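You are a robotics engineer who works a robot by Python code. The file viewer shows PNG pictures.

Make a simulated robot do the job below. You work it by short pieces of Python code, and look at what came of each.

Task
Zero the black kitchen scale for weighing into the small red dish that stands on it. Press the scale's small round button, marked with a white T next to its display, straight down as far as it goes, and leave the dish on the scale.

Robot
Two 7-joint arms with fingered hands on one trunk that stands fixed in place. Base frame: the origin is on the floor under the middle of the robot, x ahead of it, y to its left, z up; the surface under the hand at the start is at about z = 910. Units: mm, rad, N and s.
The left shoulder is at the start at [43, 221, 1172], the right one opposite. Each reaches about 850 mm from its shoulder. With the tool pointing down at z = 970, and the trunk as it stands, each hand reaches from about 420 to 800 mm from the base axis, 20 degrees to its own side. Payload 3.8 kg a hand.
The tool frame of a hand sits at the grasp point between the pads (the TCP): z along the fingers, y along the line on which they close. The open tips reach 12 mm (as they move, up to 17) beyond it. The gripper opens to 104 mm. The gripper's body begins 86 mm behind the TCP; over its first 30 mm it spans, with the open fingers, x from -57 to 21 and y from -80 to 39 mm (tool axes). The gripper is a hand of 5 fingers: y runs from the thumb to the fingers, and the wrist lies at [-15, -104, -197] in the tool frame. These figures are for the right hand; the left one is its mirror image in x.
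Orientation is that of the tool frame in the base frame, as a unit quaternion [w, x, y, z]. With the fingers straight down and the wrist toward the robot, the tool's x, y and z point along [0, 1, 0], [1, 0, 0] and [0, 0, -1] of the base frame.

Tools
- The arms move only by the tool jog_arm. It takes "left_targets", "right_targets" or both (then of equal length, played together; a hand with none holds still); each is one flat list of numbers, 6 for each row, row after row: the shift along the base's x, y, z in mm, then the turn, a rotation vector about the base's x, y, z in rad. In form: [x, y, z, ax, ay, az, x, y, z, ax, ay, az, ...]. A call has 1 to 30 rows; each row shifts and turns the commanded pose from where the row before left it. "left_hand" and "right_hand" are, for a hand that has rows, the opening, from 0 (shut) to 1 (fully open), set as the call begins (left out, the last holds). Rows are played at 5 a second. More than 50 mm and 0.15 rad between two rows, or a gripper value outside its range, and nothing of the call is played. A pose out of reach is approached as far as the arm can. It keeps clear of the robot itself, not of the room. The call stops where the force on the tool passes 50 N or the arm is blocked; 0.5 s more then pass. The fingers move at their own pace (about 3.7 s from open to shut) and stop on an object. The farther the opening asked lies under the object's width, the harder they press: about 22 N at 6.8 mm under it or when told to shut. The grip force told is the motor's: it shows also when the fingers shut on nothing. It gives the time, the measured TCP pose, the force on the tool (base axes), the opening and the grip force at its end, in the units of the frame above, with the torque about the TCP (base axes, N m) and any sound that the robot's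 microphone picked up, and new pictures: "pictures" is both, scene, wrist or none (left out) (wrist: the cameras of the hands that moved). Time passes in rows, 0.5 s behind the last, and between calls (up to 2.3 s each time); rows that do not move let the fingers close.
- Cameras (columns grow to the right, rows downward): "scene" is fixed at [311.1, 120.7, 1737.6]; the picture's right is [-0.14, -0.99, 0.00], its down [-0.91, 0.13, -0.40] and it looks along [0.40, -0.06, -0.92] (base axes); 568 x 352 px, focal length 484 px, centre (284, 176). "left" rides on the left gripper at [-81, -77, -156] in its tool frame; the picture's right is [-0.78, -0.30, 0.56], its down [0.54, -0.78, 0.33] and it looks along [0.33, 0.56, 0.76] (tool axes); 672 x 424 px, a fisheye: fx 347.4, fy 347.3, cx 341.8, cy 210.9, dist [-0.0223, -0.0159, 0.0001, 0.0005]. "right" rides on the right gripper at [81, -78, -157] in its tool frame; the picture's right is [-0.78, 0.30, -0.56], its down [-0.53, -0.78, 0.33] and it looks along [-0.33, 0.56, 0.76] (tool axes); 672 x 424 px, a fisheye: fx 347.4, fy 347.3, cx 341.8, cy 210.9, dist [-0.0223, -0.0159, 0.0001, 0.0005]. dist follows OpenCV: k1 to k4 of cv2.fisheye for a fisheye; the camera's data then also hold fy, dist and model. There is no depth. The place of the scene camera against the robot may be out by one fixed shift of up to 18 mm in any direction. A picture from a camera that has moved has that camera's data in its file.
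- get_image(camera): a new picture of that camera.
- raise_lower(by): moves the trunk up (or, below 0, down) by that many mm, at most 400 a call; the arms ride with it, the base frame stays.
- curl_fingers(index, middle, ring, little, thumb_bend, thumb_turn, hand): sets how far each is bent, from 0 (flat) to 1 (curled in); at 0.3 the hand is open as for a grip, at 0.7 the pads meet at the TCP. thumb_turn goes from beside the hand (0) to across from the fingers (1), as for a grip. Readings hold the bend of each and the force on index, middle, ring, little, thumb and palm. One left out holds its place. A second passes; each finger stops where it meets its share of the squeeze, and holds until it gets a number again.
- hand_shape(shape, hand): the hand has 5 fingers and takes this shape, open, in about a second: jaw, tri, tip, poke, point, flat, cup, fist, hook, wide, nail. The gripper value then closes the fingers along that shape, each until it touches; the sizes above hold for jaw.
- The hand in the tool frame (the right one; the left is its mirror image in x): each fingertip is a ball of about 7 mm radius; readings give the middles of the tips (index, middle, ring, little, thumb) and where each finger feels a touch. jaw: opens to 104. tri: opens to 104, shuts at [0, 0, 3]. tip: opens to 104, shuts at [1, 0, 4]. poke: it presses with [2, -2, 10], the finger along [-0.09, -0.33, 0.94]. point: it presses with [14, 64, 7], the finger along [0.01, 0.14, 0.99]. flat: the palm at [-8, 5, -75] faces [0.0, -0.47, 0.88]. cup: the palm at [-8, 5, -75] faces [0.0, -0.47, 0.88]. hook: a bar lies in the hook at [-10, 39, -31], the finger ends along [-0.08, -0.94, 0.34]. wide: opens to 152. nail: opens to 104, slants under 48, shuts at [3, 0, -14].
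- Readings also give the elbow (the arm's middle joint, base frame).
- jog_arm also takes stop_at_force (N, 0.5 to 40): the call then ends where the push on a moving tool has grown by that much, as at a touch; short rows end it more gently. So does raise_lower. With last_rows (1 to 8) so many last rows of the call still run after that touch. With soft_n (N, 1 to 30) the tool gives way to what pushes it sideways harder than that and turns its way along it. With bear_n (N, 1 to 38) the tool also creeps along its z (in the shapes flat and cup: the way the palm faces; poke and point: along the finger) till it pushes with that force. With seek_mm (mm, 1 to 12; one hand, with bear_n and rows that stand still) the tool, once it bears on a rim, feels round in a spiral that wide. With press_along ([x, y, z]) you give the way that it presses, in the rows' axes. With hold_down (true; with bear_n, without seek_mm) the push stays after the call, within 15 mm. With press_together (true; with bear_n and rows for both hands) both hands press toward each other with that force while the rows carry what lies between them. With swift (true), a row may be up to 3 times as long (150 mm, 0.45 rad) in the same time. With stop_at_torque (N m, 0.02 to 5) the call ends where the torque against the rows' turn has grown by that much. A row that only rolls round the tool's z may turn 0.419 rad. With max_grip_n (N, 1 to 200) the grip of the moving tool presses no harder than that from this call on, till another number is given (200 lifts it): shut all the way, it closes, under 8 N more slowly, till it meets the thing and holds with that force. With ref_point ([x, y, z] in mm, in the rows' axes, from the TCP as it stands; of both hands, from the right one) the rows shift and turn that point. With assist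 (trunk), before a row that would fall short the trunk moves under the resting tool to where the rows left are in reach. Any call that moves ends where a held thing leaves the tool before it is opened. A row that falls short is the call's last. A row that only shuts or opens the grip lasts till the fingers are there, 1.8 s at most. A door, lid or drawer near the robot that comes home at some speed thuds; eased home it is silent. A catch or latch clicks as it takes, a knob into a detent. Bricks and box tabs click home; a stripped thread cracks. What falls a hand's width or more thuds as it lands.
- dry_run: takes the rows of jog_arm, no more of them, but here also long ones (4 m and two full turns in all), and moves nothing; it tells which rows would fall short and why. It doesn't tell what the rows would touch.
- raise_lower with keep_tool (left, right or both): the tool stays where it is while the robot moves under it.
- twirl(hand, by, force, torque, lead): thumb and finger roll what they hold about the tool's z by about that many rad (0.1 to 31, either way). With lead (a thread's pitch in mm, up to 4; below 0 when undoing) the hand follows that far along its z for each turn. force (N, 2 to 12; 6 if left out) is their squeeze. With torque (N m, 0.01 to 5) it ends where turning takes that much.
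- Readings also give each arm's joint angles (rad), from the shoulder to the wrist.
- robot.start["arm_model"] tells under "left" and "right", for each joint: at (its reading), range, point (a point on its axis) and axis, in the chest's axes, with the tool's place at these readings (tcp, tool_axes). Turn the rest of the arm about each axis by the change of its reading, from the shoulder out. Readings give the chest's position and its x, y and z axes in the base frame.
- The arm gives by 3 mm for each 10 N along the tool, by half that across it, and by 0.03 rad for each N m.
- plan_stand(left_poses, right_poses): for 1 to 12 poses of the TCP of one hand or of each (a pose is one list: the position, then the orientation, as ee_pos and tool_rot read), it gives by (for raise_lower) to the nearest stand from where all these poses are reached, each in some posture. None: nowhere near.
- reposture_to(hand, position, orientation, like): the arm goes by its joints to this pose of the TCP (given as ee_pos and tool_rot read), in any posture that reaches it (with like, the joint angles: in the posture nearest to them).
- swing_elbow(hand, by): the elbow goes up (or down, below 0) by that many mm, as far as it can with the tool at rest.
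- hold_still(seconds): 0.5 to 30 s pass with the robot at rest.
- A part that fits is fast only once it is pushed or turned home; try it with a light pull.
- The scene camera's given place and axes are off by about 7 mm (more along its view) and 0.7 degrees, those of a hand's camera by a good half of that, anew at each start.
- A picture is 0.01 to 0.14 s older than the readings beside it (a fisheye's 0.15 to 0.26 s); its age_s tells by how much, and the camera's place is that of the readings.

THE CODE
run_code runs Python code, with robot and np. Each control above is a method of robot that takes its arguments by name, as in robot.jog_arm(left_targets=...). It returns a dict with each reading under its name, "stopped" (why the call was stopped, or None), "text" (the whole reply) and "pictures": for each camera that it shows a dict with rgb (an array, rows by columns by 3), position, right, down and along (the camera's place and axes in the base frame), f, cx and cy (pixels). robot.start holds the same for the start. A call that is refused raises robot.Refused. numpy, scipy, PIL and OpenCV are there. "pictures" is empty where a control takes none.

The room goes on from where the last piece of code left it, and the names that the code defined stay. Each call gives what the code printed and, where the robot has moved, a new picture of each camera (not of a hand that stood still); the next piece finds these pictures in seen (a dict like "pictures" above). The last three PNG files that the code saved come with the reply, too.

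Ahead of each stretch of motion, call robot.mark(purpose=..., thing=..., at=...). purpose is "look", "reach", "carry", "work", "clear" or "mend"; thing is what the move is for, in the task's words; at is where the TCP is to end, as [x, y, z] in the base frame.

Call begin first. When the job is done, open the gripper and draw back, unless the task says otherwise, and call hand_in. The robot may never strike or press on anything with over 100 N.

Request:
begin()

```text
The code runs in /workdir/runs/start0.
time: 0.0
left_ee_pos: [460.2, 297.3, 1139.6]
left_tool_rot: [0.0, 0.706, 0.708, 0.0]
left_ft_force: [0.0, 0.2, 0.4]
left_moment: [-0.01, 0.0, -0.01]
left_opening: 103.6
left_finger_force: 0.0
left_shape: jaw
left_bend: [0.3, 0.3, 0.3, 0.3, 0.3, 0.97]
left_finger forces: [0.0, 0.1, 0.0, 0.1, 0.0, 0.1]
left_fingertips: [[-6.1, 58.0, 3.5], [10.2, 58.9, 4.2], [28.0, 60.1, -0.2], [43.3, 56.5, -18.5], [0.2, -58.8, 2.5]]
left_joint angles: [1.025, 0.963, -0.208, 2.082, 1.087, -1.929, 0.569]
left_elbow: [196.7, 461.3, 1087.2]
right_ee_pos: [544.4, -114.4, 1194.9]
right_tool_rot: [-0.001, 0.706, 0.708, -0.001]
right_ft_force: [-0.1, 0.4, 0.3]
right_moment: [-0.04, 0.02, 0.02]
right_opening: 103.8
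right_finger_force: 0.0
right_shape: jaw
right_bend: [0.3, 0.3, 0.3, 0.3, 0.3, 0.97]
right_finger forces: [0.0, 0.0, 0.0, 0.0, 0.1, 0.0]
right_fingertips: [[6.3, 58.7, 3.3], [-11.4, 58.8, 3.9], [-28.2, 59.5, 0.0], [-43.3, 56.8, -18.8], [0.0, -59.1, 2.1]]
right_joint angles: [1.817, 0.611, -1.087, 1.658, -1.976, 1.761, -2.236]
right_elbow: [293.1, -367.1, 1217.1]
trunk travel left (down, up): [-249.0, 208.0]
chest position: [2.2, -0.0, 1177.4]
chest axes: [[0.9934, 0.0004, -0.1144], [-0.0004, 1.0, -0.0001], [0.1144, 0.0001, 0.9934]]
at 0 s; pictures: scene, right, left
```

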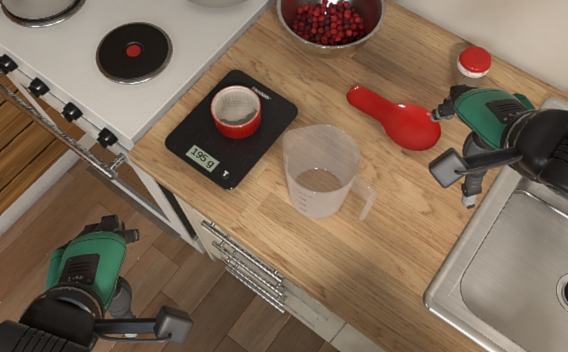

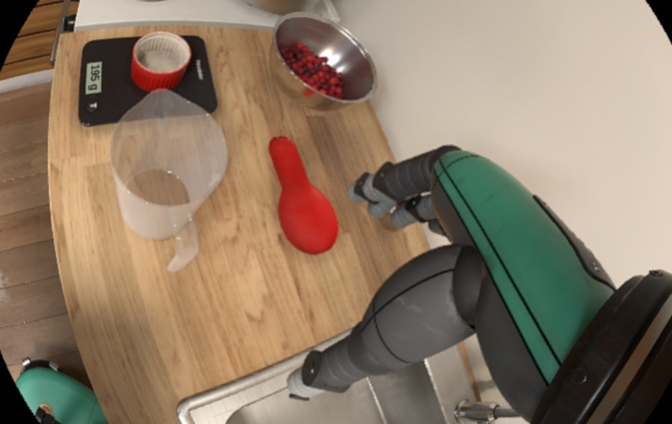

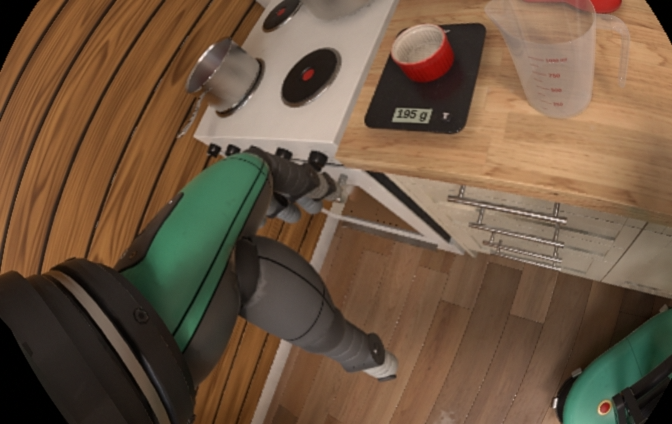

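```python
from PIL import Image
import cv2
P=robot.start['pictures']
for k,v in P.items():
    print(k,{a:(b if a!='rgb' else b.shape) for a,b in v.items()})
def crop(p,box,s,name):
    im=Image.fromarray(p['rgb']).crop(box)
    im=im.resize((im.width*s,im.height*s),Image.BICUBIC); im.save(name)
crop(P['scene'],(160,60,310,200),6,'a.png')
crop(P['left'],(355,10,505,150),6,'b.png')
crop(P['right'],(70,20,230,140),6,'c.png')
print(robot.start['arm_model'])
```

```text
scene {'position': array([ 311.1,  120.7, 1737.6]), 'right': array([-0.1431, -0.9897,  0.    ]), 'down': array([-0.9062,  0.131 , -0.4021]), 'along': array([ 0.3979, -0.0575, -0.9156]), 'f': 483.6, 'cx': 284.0, 'cy': 176.0, 'age_s': 0.031, 'rgb': (352, 568, 3)}
right {'position': array([ 466.7,  -33.2, 1352. ]), 'right': array([ 0.2989, -0.7751,  0.5567]), 'down': array([-0.7764, -0.5367, -0.3303]), 'along': array([ 0.5548, -0.3335, -0.7622]), 'f': 347.4, 'cx': 341.8, 'cy': 210.9, 'fy': 347.3, 'dist': array([-0.0223, -0.0159,  0.0001,  0.0005]), 'model': 'fisheye', 'age_s': 0.194, 'rgb': (424, 672, 3)}
left {'position': array([ 383.7,  216.1, 1297.2]), 'right': array([-0.2963, -0.776 , -0.5569]), 'down': array([-0.7771,  0.5348, -0.3317]), 'along': array([ 0.5552,  0.3345, -0.7615]), 'f': 347.4, 'cx': 341.8, 'cy': 210.9, 'fy': 347.3, 'dist': array([-0.0223, -0.0159,  0.0001,  0.0005]), 'model': 'fisheye', 'age_s': 0.182, 'rgb': (424, 672, 3)}
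{'left': {'at': [1.02486, 0.96412, -0.20752, 2.08183, 1.08786, -1.92876, 0.56898], 'range': [[-1.15192, 2.96706], [-0.40143, 2.56563], [-2.56563, 2.56563], [0.03491, 2.51327], [-2.86234, 2.86234], [-2.00713, 2.00713], [-3.00197, 3.00197]], 'point': [[39.7, 152.0, 0.2], [39.7, 221.0, 0.2], [82.4, 293.0, -25.7], [201.3, 457.5, -64.0], [258.0, 424.0, 22.9], [331.8, 311.6, 200.8], [369.7, 311.6, 160.9]], 'axis': [[0.0, -1.0, -0.0001], [0.5191, 0.0, 0.8547], [-0.4873, -0.8216, 0.2959], [0.5802, -0.5578, -0.5935], [-0.3309, 0.5043, -0.7976], [-0.3896, -0.8428, -0.3713], [-0.689, -0.0007, 0.7248]], 'slides': [False, False, False, False, False, False, False], 'tcp': [458.1, 296.7, 16.7], 'tool_axes': [[-0.001, 1.0, 0.0001], [0.9935, 0.001, 0.1141], [0.1141, 0.0002, -0.9935]]}, 'right': {'at': [1.81636, 0.61069, -1.08804, 1.65859, -1.97624, 1.76086, -2.23594], 'range': [[-1.15192, 2.96706], [-0.40143, 2.56563], [-2.56563, 2.56563], [0.03491, 2.51327], [-2.86234, 2.86234], [-2.00713, 2.00713], [-3.00197, 3.00197]], 'point': [[39.7, -152.1, 0.2], [39.7, -221.2, 0.2], [109.3, -271.4, 17.7], [282.9, -367.2, 75.4], [339.7, -301.0, 141.0], [408.5, -128.6, 264.6], [446.4, -128.6, 224.7]], 'axis': [[0.0, -1.0, -0.0001], [0.2434, 0.0001, -0.9699], [0.7946, -0.5735, 0.1994], [-0.4738, -0.3803, 0.7943], [0.3086, 0.7731, 0.5542], [-0.5711, 0.6165, -0.542], [0.6887, 0.0005, -0.725]], 'slides': [False, False, False, False, False, False, False], 'tcp': [534.7, -113.5, 80.5], 'tool_axes': [[-0.0009, 1.0, -0.0002], [0.9935, 0.0009, 0.1137], [0.1137, 0.0, -0.9935]]}}
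at 0 s; pictures: a.png, b.png, c.png
```

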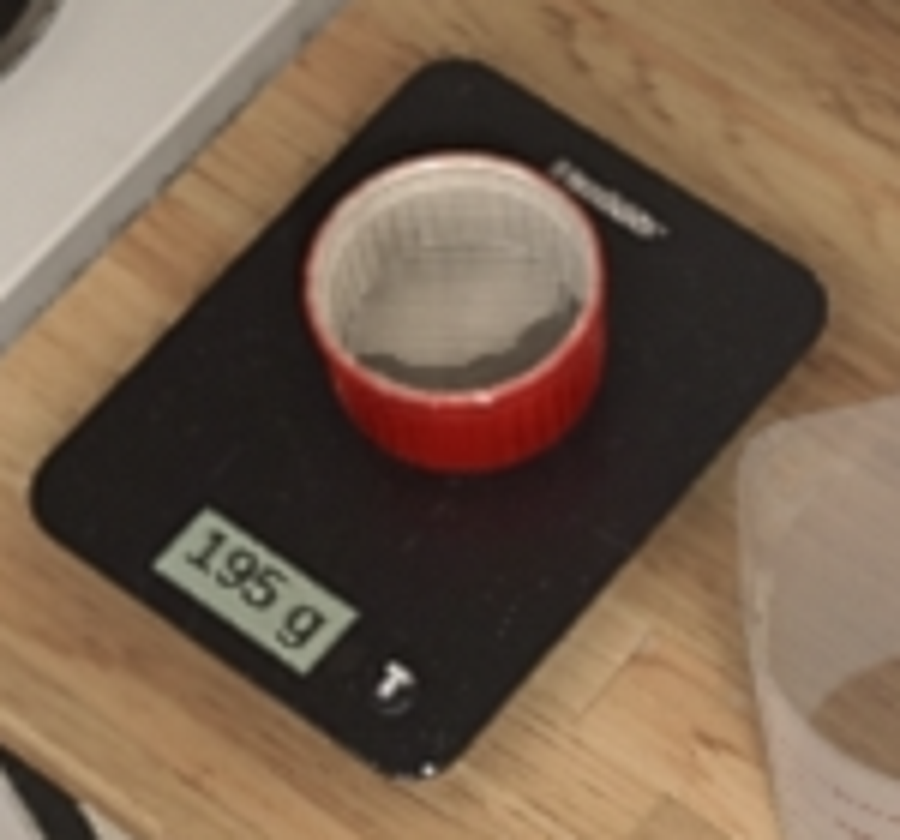

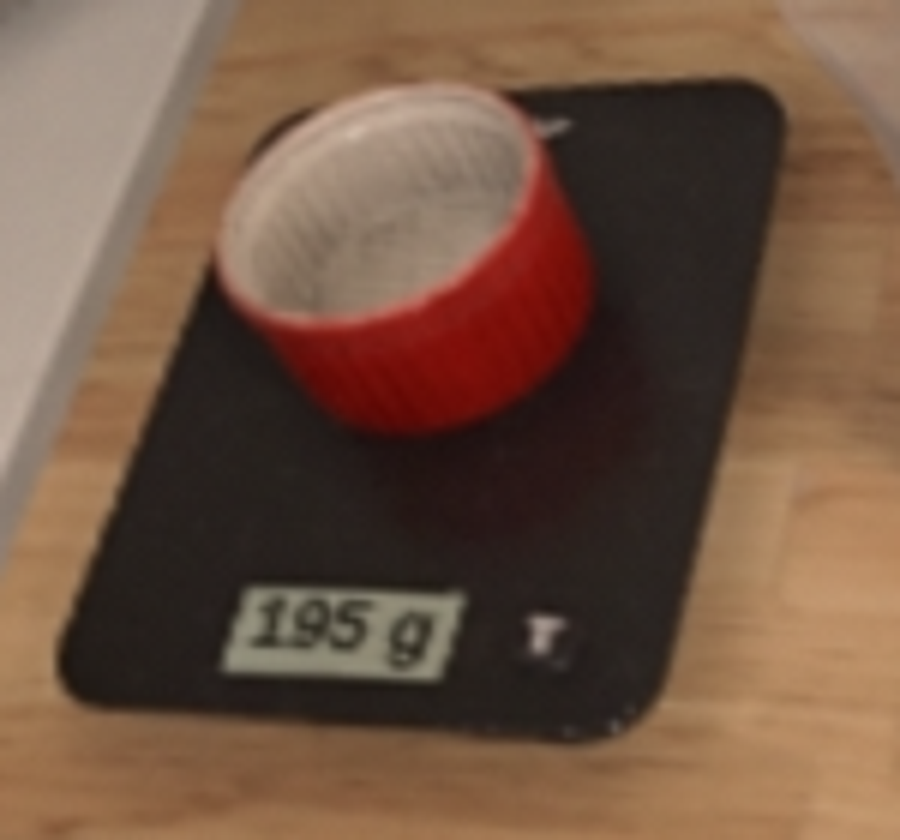

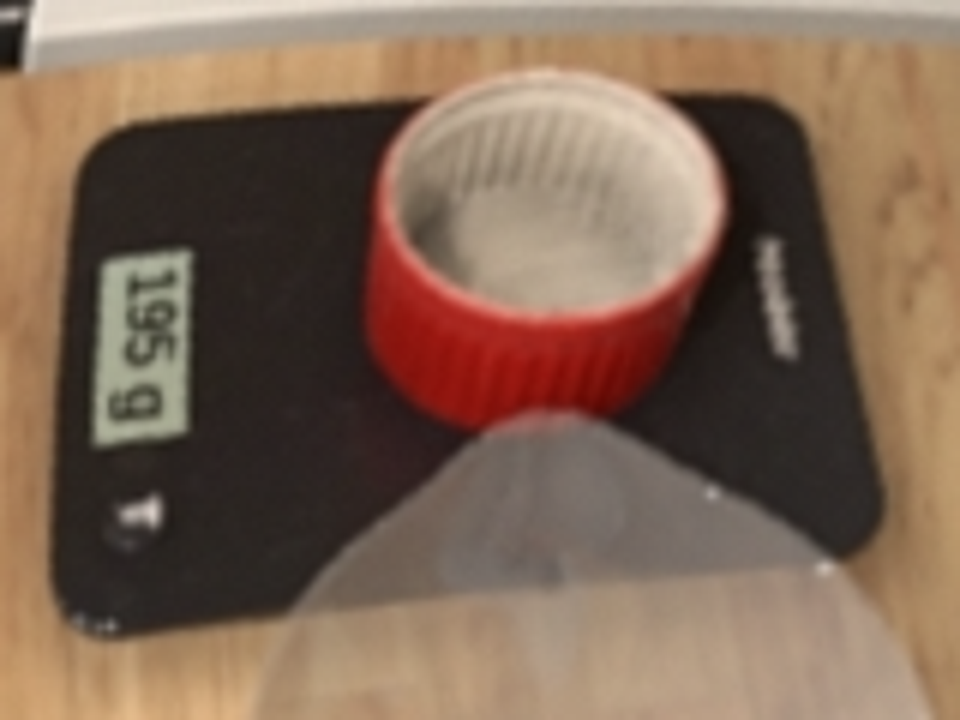

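```python
from scipy.spatial.transform import Rotation as Ro
def ray(p,u,v):
    if p.get('model')=='fisheye':
        K=np.array([[p['f'],0,p['cx']],[0,p['fy'],p['cy']],[0,0,1]])
        x,y=cv2.fisheye.undistortPoints(np.array([[[u,v]]],float),K,np.array(p['dist'],float))[0,0]
    else:
        x,y=(u-p['cx'])/p['f'],(v-p['cy'])/p['f']
    d=x*p['right']+y*p['down']+p['along']
    return np.array(p['position'],float),d/np.linalg.norm(d)
def proj(p,X):
    d=np.array(X,float)-p['position']; c=np.array([d@p['right'],d@p['down'],d@p['along']])
    if p.get('model')=='fisheye':
        r=np.hypot(c[0],c[1]); th=np.arctan2(r,c[2]); k=p['dist']
        td=th*(1+k[0]*th**2+k[1]*th**4+k[2]*th**6+k[3]*th**8)
        return np.array([p['cx']+p['f']*td*c[0]/r,p['cy']+p['fy']*td*c[1]/r])
    return np.array([p['cx']+p['f']*c[0]/c[2],p['cy']+p['f']*c[1]/c[2]])
def tri(rs):
    A=np.zeros((3,3));b=np.zeros(3)
    for o,d in rs:
        M=np.eye(3)-np.outer(d,d);A+=M;b+=M@o
    X=np.linalg.solve(A,b)
    return X,[float(np.linalg.norm(np.cross(X-o,d)).round(1)) for o,d in rs]
def onz(r,z): o,d=r; return o+d*(z-o[2])/d[2]
def c2(box,s,u,v): return box[0]+(u+.5)/s-.5, box[1]+(v+.5)/s-.5
S=lambda u,v:ray(P['scene'],*c2((160,60),6,u,v))
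L=lambda u,v:ray(P['left'],*c2((355,10),6,u,v))
R=lambda u,v:ray(P['right'],*c2((70,20),6,u,v))
np.set_printoptions(precision=1,suppress=True)
pts={'T':((393,680),(544,633),(140,513)),
'dTL':((208,508),(243,586),(192,249)),'dTR':((359,616),(467,595),(187,433)),'dBR':((306,675),(441,680),(95,446)),'dBL':((153,566),(222,671),(102,259))}
for k,(s,l,r) in pts.items():
    print(k,tri([S(*s),L(*l),R(*r)]),tri([L(*l),R(*r)]))
print('dish',tri([S(456,277),L(380,205),R(553,196)]))
print('spout',tri([ray(P['scene'],284,133),ray(P['left'],486,9),ray(P['right'],162,89)]))
for uv in [(284,133),(322,125),(359,155),(330,190),(300,188),(287,170),(375,192)]:
    print(uv,onz(ray(P['scene'],*uv),1060))
```

```text
T (array([677.2, 182. , 939.9]), [7.1, 5.1, 2.5]) (array([678.4, 186.5, 936.4]), [1.0, 1.0])
dTL (array([744. , 232.5, 938.8]), [6.5, 4.8, 1.9]) (array([746.2, 237.2, 934.8]), [0.7, 0.7])
dTR (array([702. , 190.4, 936.7]), [7.0, 5.0, 2.1]) (array([704.1, 195. , 932.7]), [0.5, 0.5])
dBR (array([684.1, 207.2, 938.2]), [6.2, 4.8, 1.7]) (array([686.2, 211.6, 934.2]), [0.9, 0.9])
dBL (array([725. , 249.2, 940.2]), [5.6, 3.8, 1.9]) (array([725.9, 253. , 937.2]), [0.1, 0.1])
dish (array([792.2, 148.2, 973.8]), [8.1, 4.3, 4.3])
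spout (array([ 682.9,   73.8, 1049.9]), [7.3, 4.0, 4.8])
(284, 133) [ 679.6   67.4 1060. ]
(322, 125) [ 685.3    5.  1060. ]
(359, 155) [ 624.2  -42.8 1060. ]
(330, 190) [ 572.8   12.7 1060. ]
(300, 188) [ 582.5   57.  1060. ]
(287, 170) [ 614.9   72.1 1060. ]
(375, 192) [ 559.8  -53.9 1060. ]
at 0 s; pictures: none, as the robot has not moved
```

```python
def Rq(q): return Ro.from_quat([q[1],q[2],q[3],q[0]])
st=robot.start
print([k for k in st])
p0=np.array(st['left_ee_pos']);R0=Rq(st['left_tool_rot'])
f=np.array([0.09,-0.33,0.94]);f/=np.linalg.norm(f)
fb=R0.apply(f);ax=np.cross(fb,[0,0,-1.]);Rt=Ro.from_rotvec(ax/np.linalg.norm(ax)*np.arcsin(np.linalg.norm(ax)))
B=np.array([678.4,186.,936.5]);tip=np.array([-2,-2,10.])
for yaw in (0,-20,-30):
    R1=Ro.from_euler('z',yaw,degrees=True)*Rt*R0
    p1=B+[0,0,50]-R1.apply(tip)
    rv=(R1*R0.inv()).as_rotvec()
    print(yaw,p1,np.linalg.norm(rv),'cam at press',p1-[0,0,50]+R1.apply([-81,-77,-156]),'wrist',p1-[0,0,50]+R1.apply([15,-104,-197]))
    print(robot.dry_run(left_targets=[*map(float,p1-p0),*map(float,rv),0,0,-58,0,0,0])['text'])
```

```text
['stopped', 'text', 'time', 'left_ee_pos', 'left_tool_rot', 'left_ft_force', 'left_moment', 'left_opening', 'left_finger_force', 'left_shape', 'left_bend', 'left_finger forces', 'left_fingertips', 'left_joint angles', 'left_elbow', 'right_ee_pos', 'right_tool_rot', 'right_ft_force', 'right_moment', 'right_opening', 'right_finger_force', 'right_shape', 'right_bend', 'right_finger forces', 'right_fingertips', 'right_joint angles', 'right_elbow', 'trunk travel left (down, up)', 'chest position', 'chest axes', 'pictures', 'arm_model']
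0 [677.  188.9 996.4] 0.34899126805414515 cam at press [ 551.8  120.8 1074.9] wrist [ 514.   219.5 1095.8]
every row is in reach
left fingertips at the last pose, as now bent (base frame): [[733.0, 183.0, 957.0], [734.0, 200.0, 954.0], [734.0, 217.0, 957.0], [725.0, 234.0, 973.0], [622.0, 187.0, 918.0]]
-20 [678.1 189.2 996.4] 0.49234150388699865 cam at press [ 537.1  168.  1074.9] wrist [ 535.4  273.7 1095.8]
every row is in reach
left fingertips at the last pose, as now bent (base frame): [[729.0, 165.0, 957.0], [736.0, 180.0, 954.0], [742.0, 196.0, 957.0], [739.0, 215.0, 973.0], [626.0, 206.0, 918.0]]
-30 [678.7 189.2 996.4] 0.6270164530056832 cam at press [ 536.2  192.8 1074.9] wrist [ 552.8  297.2 1095.8]
every row is in reach
left fingertips at the last pose, as now bent (base frame): [[724.0, 156.0, 957.0], [734.0, 170.0, 954.0], [743.0, 185.0, 957.0], [743.0, 204.0, 973.0], [631.0, 215.0, 918.0]]
at 0 s; pictures: scene
```

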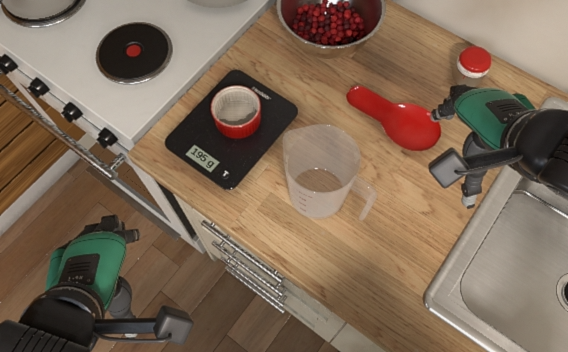

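```python
R1=Ro.from_euler('z',-20,degrees=True)*Rt*R0
p1=B+[0,0,50]-R1.apply(tip)
rv=(R1*R0.inv()).as_rotvec()
robot.mark(purpose='reach',thing="the scale's T button",at=[float(x) for x in p1])
r=robot.hand_shape(shape='poke',hand='left')
print(r['text'])
n=11
t=np.linspace(0,1,n+1);s=3*t**2-2*t**3
rows=[]
for ds in np.diff(s): rows+=[*map(float,(p1-p0)*ds),*map(float,rv*ds)]
r=robot.jog_arm(left_targets=rows)
print(r['text'])
```

```text
time: 1.6
left_ee_pos: [460.1, 297.1, 1139.7]
left_tool_rot: [0.0, 0.706, 0.708, 0.0]
left_ft_force: [0.0, -0.3, 0.3]
left_moment: [0.02, 0.02, -0.02]
left_opening: 0.0
left_finger_force: 0.2
left_shape: poke
left_bend: [0.66, 0.92, 0.92, 0.93, 1.0, 0.92]
left_finger forces: [0.1, 0.0, 0.0, 0.1, 0.0, 0.0]
left_fingertips: [[-0.6, 6.2, 5.3], [9.0, -3.5, -45.1], [24.7, -7.0, -48.9], [38.2, -8.4, -57.9], [-12.1, 0.7, -36.5]]
left_joint angles: [1.025, 0.965, -0.208, 2.082, 1.087, -1.929, 0.569]
left_elbow: [196.7, 461.3, 1087.2]
right_ee_pos: [544.2, -114.6, 1195.0]
right_tool_rot: [0.0, 0.706, 0.708, 0.0]
right_ft_force: [-0.2, -0.4, -0.7]
right_moment: [-0.01, -0.02, 0.02]
right_opening: 103.8
right_finger_force: 0.1
right_shape: jaw
right_bend: [0.3, 0.3, 0.3, 0.3, 0.3, 0.97]
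right_finger forces: [0.1, 0.0, 0.0, 0.1, 0.0, 0.0]
right_fingertips: [[6.3, 58.7, 3.3], [-11.4, 58.8, 3.9], [-28.2, 59.5, 0.0], [-43.3, 56.8, -18.8], [0.0, -59.1, 2.1]]
right_joint angles: [1.817, 0.611, -1.087, 1.658, -1.976, 1.761, -2.236]
right_elbow: [293.1, -367.1, 1217.1]
trunk travel left (down, up): [-249.0, 208.0]
chest position: [2.1, -0.0, 1177.4]
chest axes: [[0.9934, 0.0, -0.1143], [0.0, 1.0, -0.0001], [0.1143, 0.0001, 0.9934]]
time: 4.3
left_ee_pos: [677.1, 188.2, 997.9]
left_tool_rot: [0.164, 0.806, 0.565, 0.058]
left_ft_force: [1.0, 0.9, -0.3]
left_moment: [0.02, -0.02, 0.0]
left_opening: 0.0
left_finger_force: 0.1
left_shape: poke
left_bend: [0.71, 0.93, 0.95, 0.96, 1.0, 1.0]
left_finger forces: [0.1, 0.1, 0.1, 0.1, 0.0, 0.0]
left_fingertips: [[-3.0, 1.8, 2.3], [9.6, -3.1, -46.9], [25.2, -6.6, -54.6], [36.0, -8.6, -61.7], [-5.9, -3.5, -40.8]]
left_joint angles: [0.967, 0.613, -0.527, 1.501, 0.897, -1.019, 0.105]
left_elbow: [247.6, 375.1, 1027.8]
right_ee_pos: [544.2, -114.3, 1195.0]
right_tool_rot: [-0.001, 0.706, 0.708, -0.001]
right_ft_force: [1.2, -0.3, 0.4]
right_moment: [-0.02, -0.01, 0.01]
right_opening: 103.8
right_finger_force: 0.2
right_shape: jaw
right_bend: [0.3, 0.3, 0.3, 0.3, 0.3, 0.97]
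right_finger forces: [0.1, 0.0, 0.0, 0.0, 0.0, 0.1]
right_fingertips: [[6.3, 58.7, 3.3], [-11.4, 58.8, 3.9], [-28.2, 59.5, 0.0], [-43.3, 56.8, -18.8], [0.0, -59.1, 2.1]]
right_joint angles: [1.819, 0.609, -1.087, 1.658, -1.976, 1.763, -2.236]
right_elbow: [293.1, -367.1, 1217.1]
left joints allow a turn about the tool's z of: [1.396, -2.443]
trunk travel left (down, up): [-249.0, 208.0]
chest position: [3.9, -0.4, 1175.7]
chest axes: [[0.9934, 0.0, -0.1151], [0.0, 1.0, 0.0], [0.1151, 0.0, 0.9934]]
at 4 s; pictures: scene, left
```

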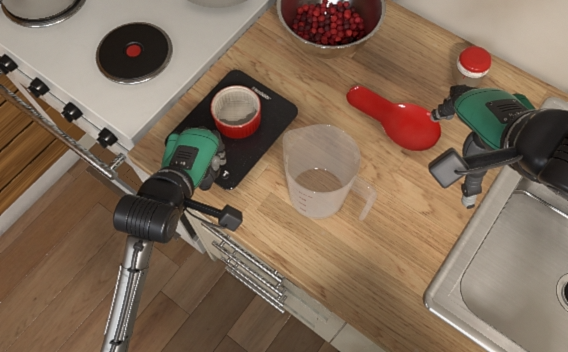

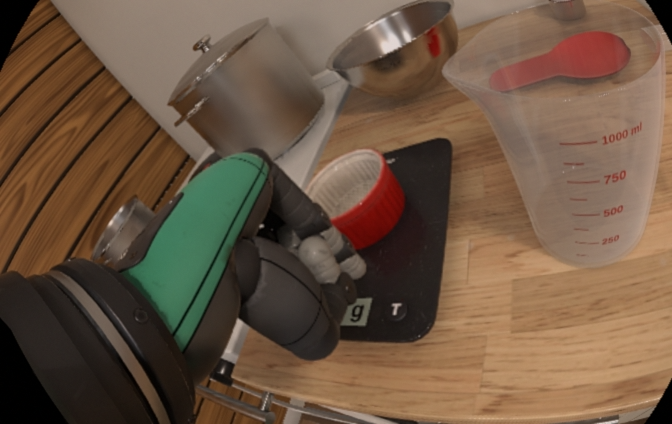

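```python
g=robot.get_image(camera='left'); print([k for k in g]); 
PL=g['pictures']['left']
g2=robot.get_image(camera='right'); PR=g2['pictures']['right']
PS=seen['scene']
print(g['text'])
print(PL['position'],seen['left']['position'])
pe=np.array(r['left_ee_pos']);Re=Rq(r['left_tool_rot'])
tc=pe+Re.apply(r['left_fingertips'][0]);print('tip centre',tc, pe+Re.apply([-81,-77,-156]))
for p in (PL,PR,PS): print(proj(p,B),proj(p,tc))
crop(PL,(320,235,430,345),8,'a.png')
crop(PR,(50,60,140,140),10,'b.png')
crop(PS,(185,130,255,200),12,'c.png')
```

```text
['stopped', 'text', 'taken', 'pictures']
taken
[ 535.5  166.8 1127.8] [ 535.5  166.8 1127.8]
tip centre [678.3 184.4 996.6] [ 536.1  167.5 1126.5]
[394.6 316.8] [348.9 271.4]
[ 93.4 104.4] [94.2 77.2]
[219.3 174.8] [215.9 160.4]
at 4 s; pictures: a.png, b.png, c.png
```

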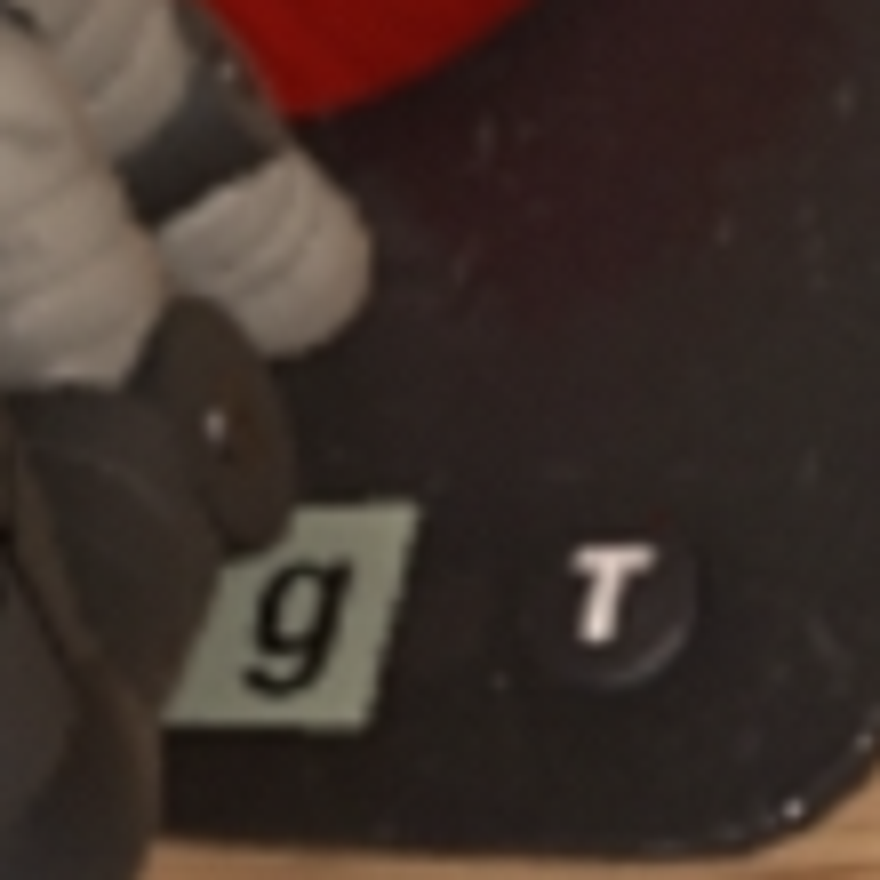

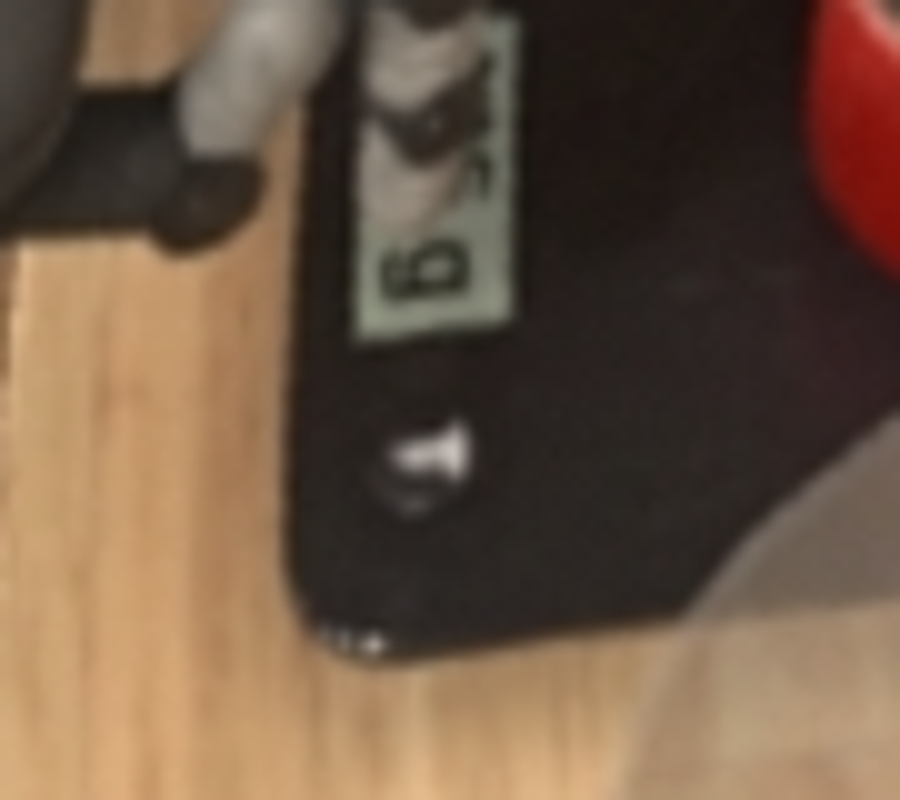

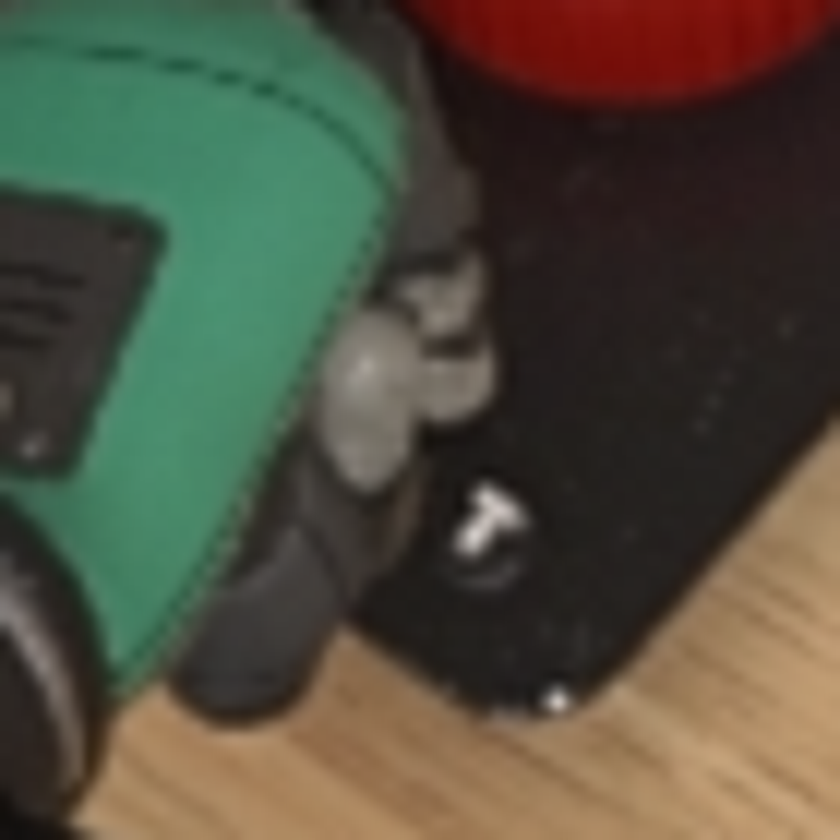

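```python
from scipy.optimize import least_squares
def adj(p,e):
    M=np.array([p['right'],p['down'],p['along']]).T
    M2=M@Ro.from_rotvec(e[3:]).as_matrix()
    q=dict(p);q['position']=p['position']+M@e[:3];q['right'],q['down'],q['along']=M2.T
    return q
obs=[]
for k,(s_,l_,r_) in pts.items():
    obs+=[(0,P['scene'],k,c2((160,60),6,*s_)),(1,P['left'],k,c2((355,10),6,*l_)),(2,P['right'],k,c2((70,20),6,*r_))]
obs+=[(1,PL,'T',c2((320,235),8,606,592)),(1,PL,'dTR',c2((320,235),8,421,504)),(1,PL,'dBR',c2((320,235),8,366,729)),
(2,PR,'T',c2((50,60),10,432,455)),(0,PS,'T',c2((185,130),12,485,523)),
(1,PL,tc,c2((320,235),8,293,272)),(2,PR,tc,c2((50,60),10,412,180)),(0,PS,tc,c2((185,130),12,452,380))]
names=list(pts)
def res(x):
    E=x[:18].reshape(3,6);X=dict(zip(names,x[18:].reshape(-1,3)))
    o=[]
    for c,p,k,uv in obs:
        o+=list((proj(adj(p,E[c]),X[k] if isinstance(k,str) else k)-uv)/(0.6 if isinstance(k,str) else 1.0))
    for c,(a,b) in enumerate([(9,.01),(3,.006),(3,.006)]): o+=list(E[c,:3]/a)+list(E[c,3:]/b)
    return np.array(o)
x0=np.r_[np.zeros(18),np.tile(B,5)]
sol=least_squares(res,x0,x_scale='jac')
print(sol.x[18:].reshape(-1,3),sol.fun)
print(np.sqrt(np.diag(np.linalg.inv(sol.jac.T@sol.jac)))[18:21])
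```

```text
[[684.8 185.8 934.1]
 [754.1 237.7 931.9]
 [710.6 194.5 930.8]
 [692.9 211.5 931.6]
 [735.2 254.9 932.3]] [-0.2  0.6  0.2 -0.2  0.1 -0.4 -0.3 -0.3  0.6  0.2 -0.1 -0.4 -0.4 -0.4
 -0.1 -0.3 -0.2  0.   0.2 -0.6  0.3 -0.3 -0.1 -0.4  0.7  0.3 -0.8 -0.
  0.1  0.3  0.1  0.2  0.3  0.1  0.1  0.5  0.5 -0.4  0.   0.3 -1.1 -0.5
 -0.1  1.9 -0.3  0.3 -0.7  0.   0.1  0.2 -0.5  0.2 -1.4  0.4 -2.3  0.4
  0.4 -0.3  0.4 -0.4  0.6  0.5  0.8  0.6]
[2.2 0.8 3. ]
at 4 s; pictures: none, as the robot has not moved
```

```python
tgt=np.array([684.3,185.8,953.5])
d=tgt-tc
robot.mark(purpose='reach',thing="the scale's T button",at=[float(x) for x in pe+d])
rows=[]
for w in (.25,.35,.27,.13): rows+=[*map(float,d*w),0,0,0]
r=robot.jog_arm(left_targets=rows)
print('\n'.join(l for l in r['text'].split('\n') if not l.startswith('right')))
pe=np.array(r['left_ee_pos']);Re=Rq(r['left_tool_rot'])
tc2=pe+Re.apply(r['left_fingertips'][0]);print('tip centre',tc2)
PL2=robot.get_image(camera='left')['pictures']['left'];PR2=robot.get_image(camera='right')['pictures']['right'];PS2=robot.get_image(camera='scene')['pictures']['scene']
crop(PL2,(310,225,420,335),8,'a.png')
crop(PR2,(50,60,140,140),10,'b.png')
crop(PS2,(185,130,255,200),12,'c.png')
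```

```text
time: 5.6
left_ee_pos: [684.5, 191.3, 953.7]
left_tool_rot: [0.163, 0.806, 0.566, 0.058]
left_ft_force: [0.1, 0.1, 0.5]
left_moment: [-0.02, 0.01, -0.02]
left_opening: 0.0
left_finger_force: 0.1
left_shape: poke
left_bend: [0.71, 0.93, 0.95, 0.96, 1.0, 1.0]
left_finger forces: [0.1, 0.0, 0.0, 0.0, 0.0, 0.0]
left_fingertips: [[-3.0, 1.8, 2.3], [9.6, -3.1, -46.9], [25.2, -6.6, -54.6], [36.0, -8.6, -61.7], [-5.9, -3.5, -40.8]]
left_joint angles: [0.909, 0.595, -0.539, 1.442, 0.887, -0.925, 0.056]
left_elbow: [237.5, 375.8, 1012.7]
left joints allow a turn about the tool's z of: [1.222, -2.269]
trunk travel left (down, up): [-249.0, 208.0]
chest position: [3.9, -0.4, 1175.7]
chest axes: [[0.9934, 0.0, -0.1151], [0.0, 1.0, 0.0], [0.1151, 0.0, 0.9934]]
tip centre [685.7 187.5 952.4]
at 6 s; pictures: scene, left, a.png, b.png, c.png
```

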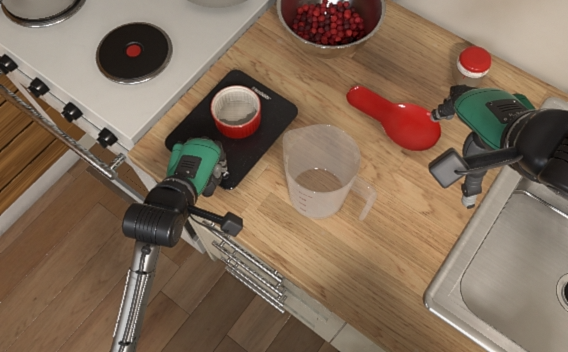

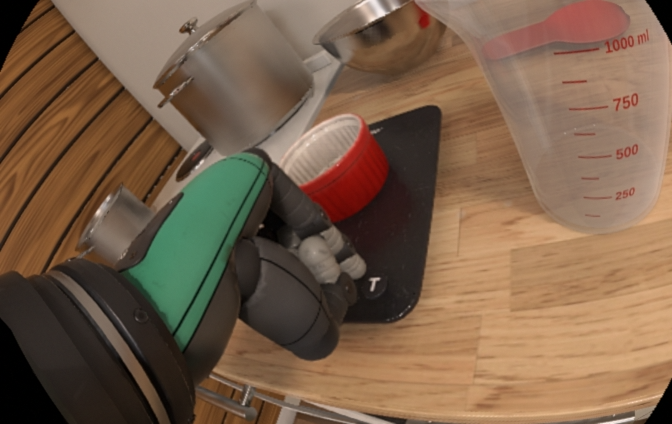

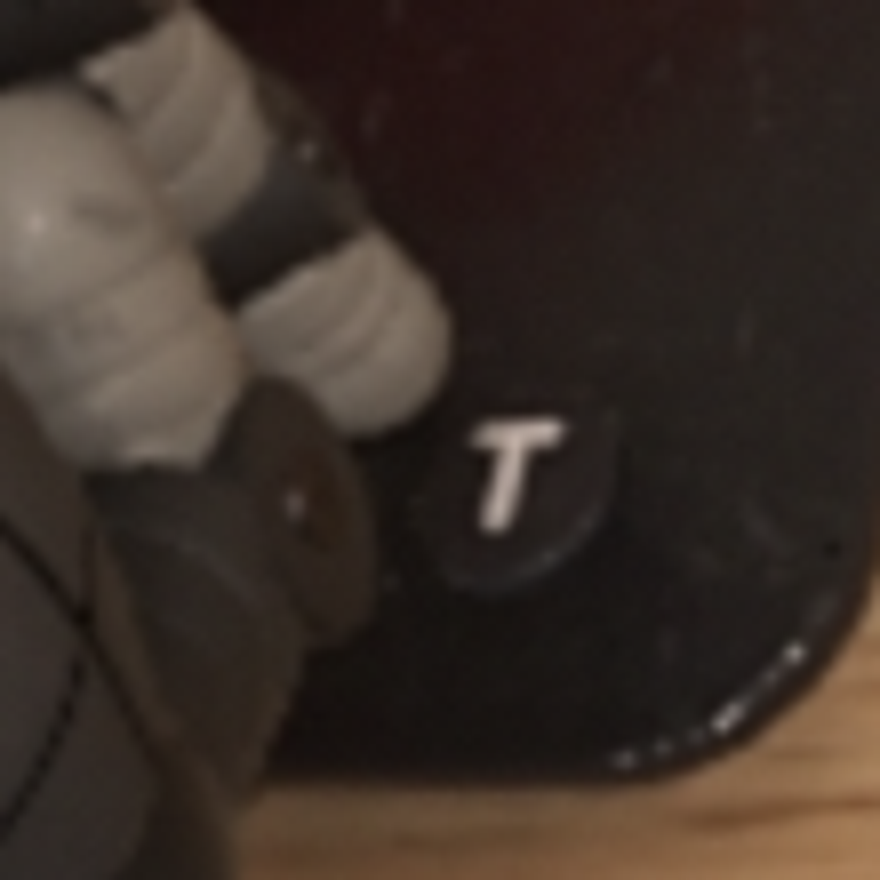

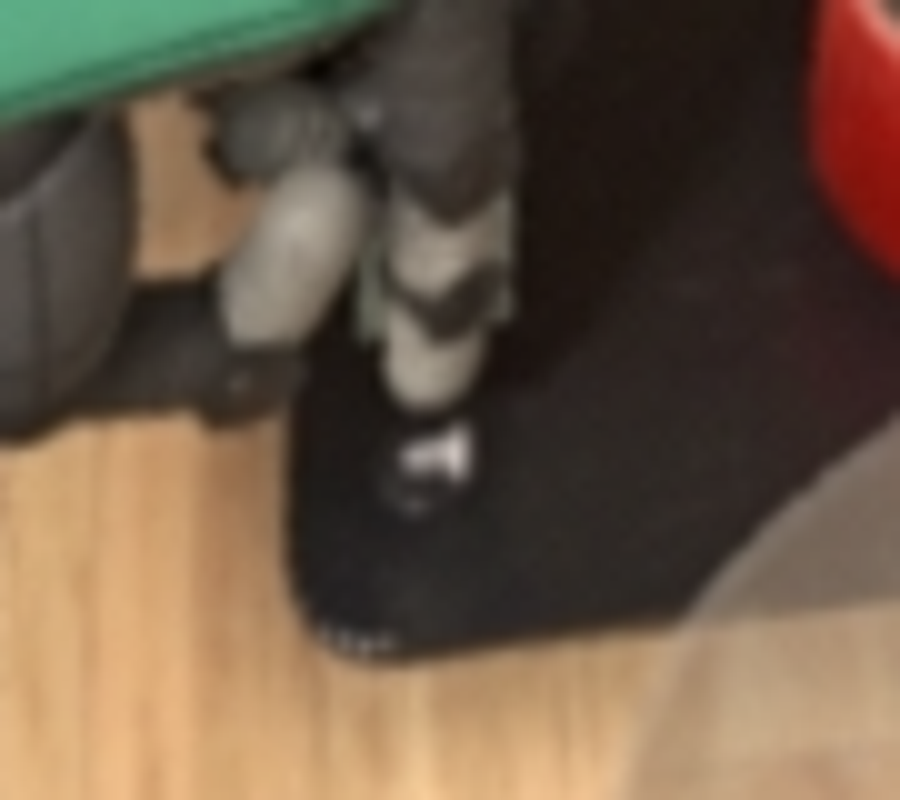

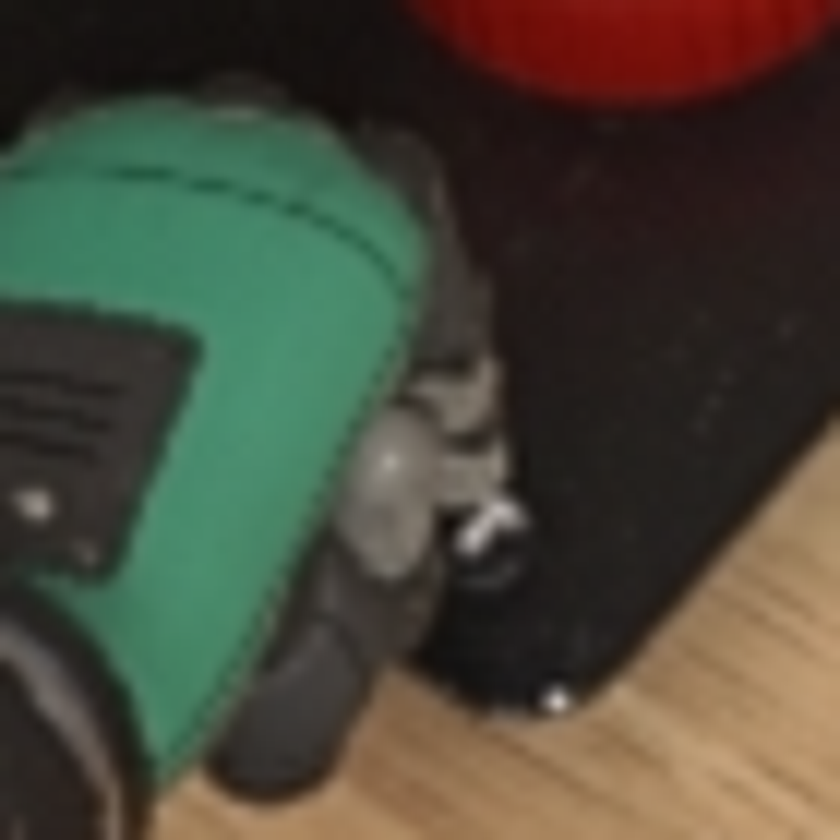

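```python
obs+=[(1,PL2,'T',c2((310,225),8,508,475)),(1,PL2,tc2,c2((310,225),8,373,352)),(2,PR2,tc2,c2((50,60),10,432,362)),(2,PR2,'T',c2((50,60),10,433,456)),(0,PS2,tc2,c2((185,130),12,467,472))]
sol=least_squares(res,sol.x,x_scale='jac')
print(sol.x[18:].reshape(-1,3),sol.fun[30:])
print(np.sqrt(np.diag(np.linalg.inv(sol.jac.T@sol.jac)))[18:21])
E=sol.x[:18].reshape(3,6)
a=tri([ray(adj(PL2,E[1]),*c2((310,225),8,508,475)),ray(adj(PR2,E[2]),*c2((50,60),10,433,456))])
b=tri([ray(adj(PL2,E[1]),*c2((310,225),8,373,352)),ray(adj(PR2,E[2]),*c2((50,60),10,432,362))])
print(a,b,a[0]-b[0],sol.x[18:21]-tc2)
```

```text
[[685.  186.3 933.9]
 [754.6 238.4 931.4]
 [711.1 195.1 930.3]
 [693.3 212.1 931.1]
 [735.7 255.6 931.8]] [ 0.3  0.   0.3  0.1  0.1  0.5  0.4 -0.4  0.1  0.3 -0.3 -1.2 -0.   2.1
 -0.   0.4 -0.1  0.2 -1.   0.7  0.   0.3  0.3 -0.6 -0.4 -0.1 -0.7  0.
  0.1  0.2 -0.6  0.2 -1.6  0.6 -2.3  0.4  0.4 -0.4  0.4 -0.4  0.7  0.6
  0.7  0.6]
[1.5 0.5 1.9]
(array([684.3, 186.1, 934.4]), [0.2, 0.2]) (array([685.1, 187. , 953.3]), [0.5, 0.5]) [ -0.9  -0.9 -18.9] [ -0.7  -1.2 -18.5]
at 6 s; pictures: none, as the robot has not moved
```

```python
def show(r): print('\n'.join(l for l in r['text'].split('\n') if not l.startswith(('right','chest','trunk'))))
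robot.mark(purpose='work',thing="the scale's T button",at=[float(x) for x in pe+[-0.8,-1,-15]])
rows=[-.5,-.6,-5,0,0,0, -.3,-.4,-3.5,0,0,0, 0,0,-2,0,0,0]+[0,0,-1,0,0,0]*14
r=robot.jog_arm(left_targets=rows,stop_at_force=9,pictures='wrist')
show(r);rp=r
pp=np.array(r['left_ee_pos']);print('tip',pp+Rq(r['left_tool_rot']).apply(r['left_fingertips'][0]))
crop(r['pictures']['left'],(310,225,420,335),8,'a.png')
if r['left_ft_force'][2]>7:
    dd=np.array([-45,15,90.])
    robot.mark(purpose='clear',thing="the scale's T button",at=[float(x) for x in pp+[-120,65,135]])
    rows=[]
    for d in ([0,0,8],[0,0,17],[-10,5,28],[-25,14,30],[-33,18,25],[-30,16,16],[-16,9,8],[-6,3,3]): rows+=d+[0,0,0]
    r=robot.jog_arm(left_targets=rows)
    show(r)
```

```text
time: 9.7
left_ee_pos: [684.3, 189.9, 936.6]
left_tool_rot: [0.167, 0.806, 0.565, 0.06]
left_ft_force: [1.1, -0.5, 3.0]
left_moment: [-0.03, 0.0, -0.04]
left_opening: 0.0
left_finger_force: 0.0
left_shape: poke
left_bend: [0.75, 0.93, 0.95, 0.96, 1.0, 1.0]
left_finger forces: [2.5, 0.0, 0.0, 0.0, 0.0, 0.1]
left_fingertips: [[-4.5, -8.2, -0.7], [9.6, -3.1, -46.9], [25.2, -6.6, -54.6], [36.0, -8.6, -61.7], [-5.9, -3.5, -40.8]]
left_touch: [[-2.9, -7.9, 6.6], -, -, -, -]
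left_joint angles: [0.876, 0.59, -0.539, 1.433, 0.878, -0.883, 0.047]
left_elbow: [233.7, 370.8, 1006.7]
left joints allow a turn about the tool's z of: [1.222, -2.269]
heard: click
stopped in row 17 (left hand): the force on the tool changed by as much as was asked; the commanded pose now lies on the row's line, as far along as the tool got
tip [675.2 188.4 934.9]
at 10 s; pictures: scene, left, a.png
```

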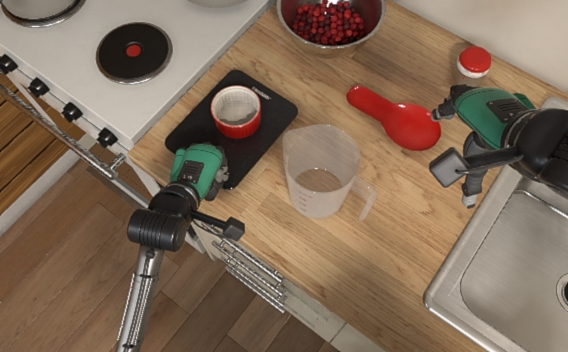

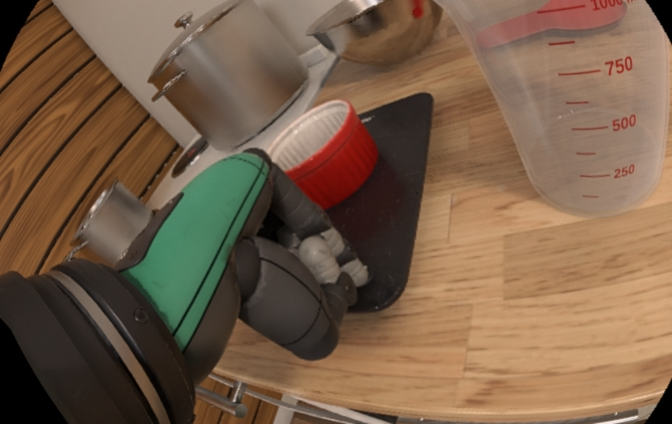

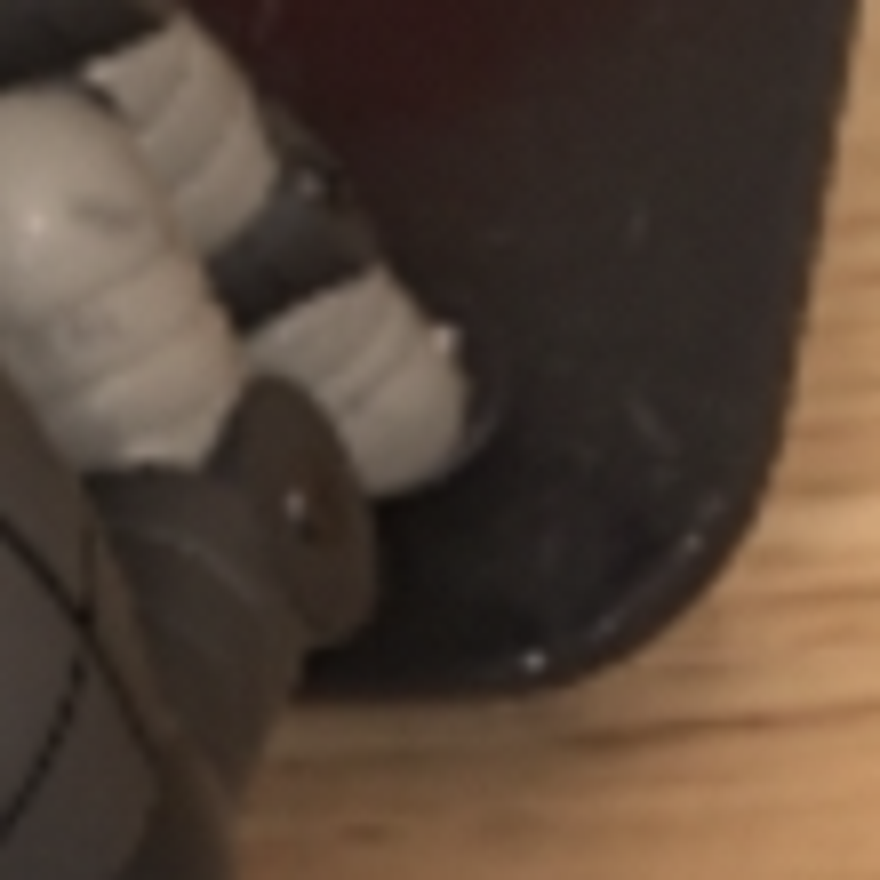

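```python
robot.mark(purpose='clear',thing="the scale's T button",at=[float(x) for x in pp+[-120,55,135]])
rows=[]
for d in ([0,0,8],[0,0,17],[-10,4,28],[-25,12,30],[-33,15,25],[-30,14,16],[-16,7,8],[-6,3,3]): rows+=d+[0,0,0]
r=robot.jog_arm(left_targets=rows)
show(r)
PL3=robot.get_image(camera='left')['pictures']['left'];PS3=robot.get_image(camera='scene')['pictures']['scene']
u,v=proj(PL3,[715,215,932]).astype(int)
crop(PL3,(u-70,v-70,u+70,v+50),6,'a.png')
crop(PS3,(160,60,310,200),6,'b.png')
```

```text
time: 11.8
left_ee_pos: [563.3, 245.0, 1070.0]
left_tool_rot: [0.164, 0.805, 0.567, 0.058]
left_ft_force: [-0.9, 0.1, 0.9]
left_moment: [-0.02, -0.02, 0.0]
left_opening: 0.0
left_finger_force: 0.1
left_shape: poke
left_bend: [0.71, 0.93, 0.95, 0.96, 1.0, 1.0]
left_finger forces: [0.0, 0.0, 0.1, 0.1, 0.0, 0.0]
left_fingertips: [[-1.8, 1.0, 3.1], [9.6, -3.1, -46.9], [25.2, -6.6, -54.6], [36.0, -8.6, -61.7], [-5.9, -3.5, -40.8]]
left_joint angles: [0.744, 0.951, -0.253, 1.962, 1.1, -1.178, 0.237]
left_elbow: [169.8, 456.2, 1046.1]
left joints allow a turn about the tool's z of: [3.142, -2.793]
at 12 s; pictures: scene, left, a.png, b.png
```

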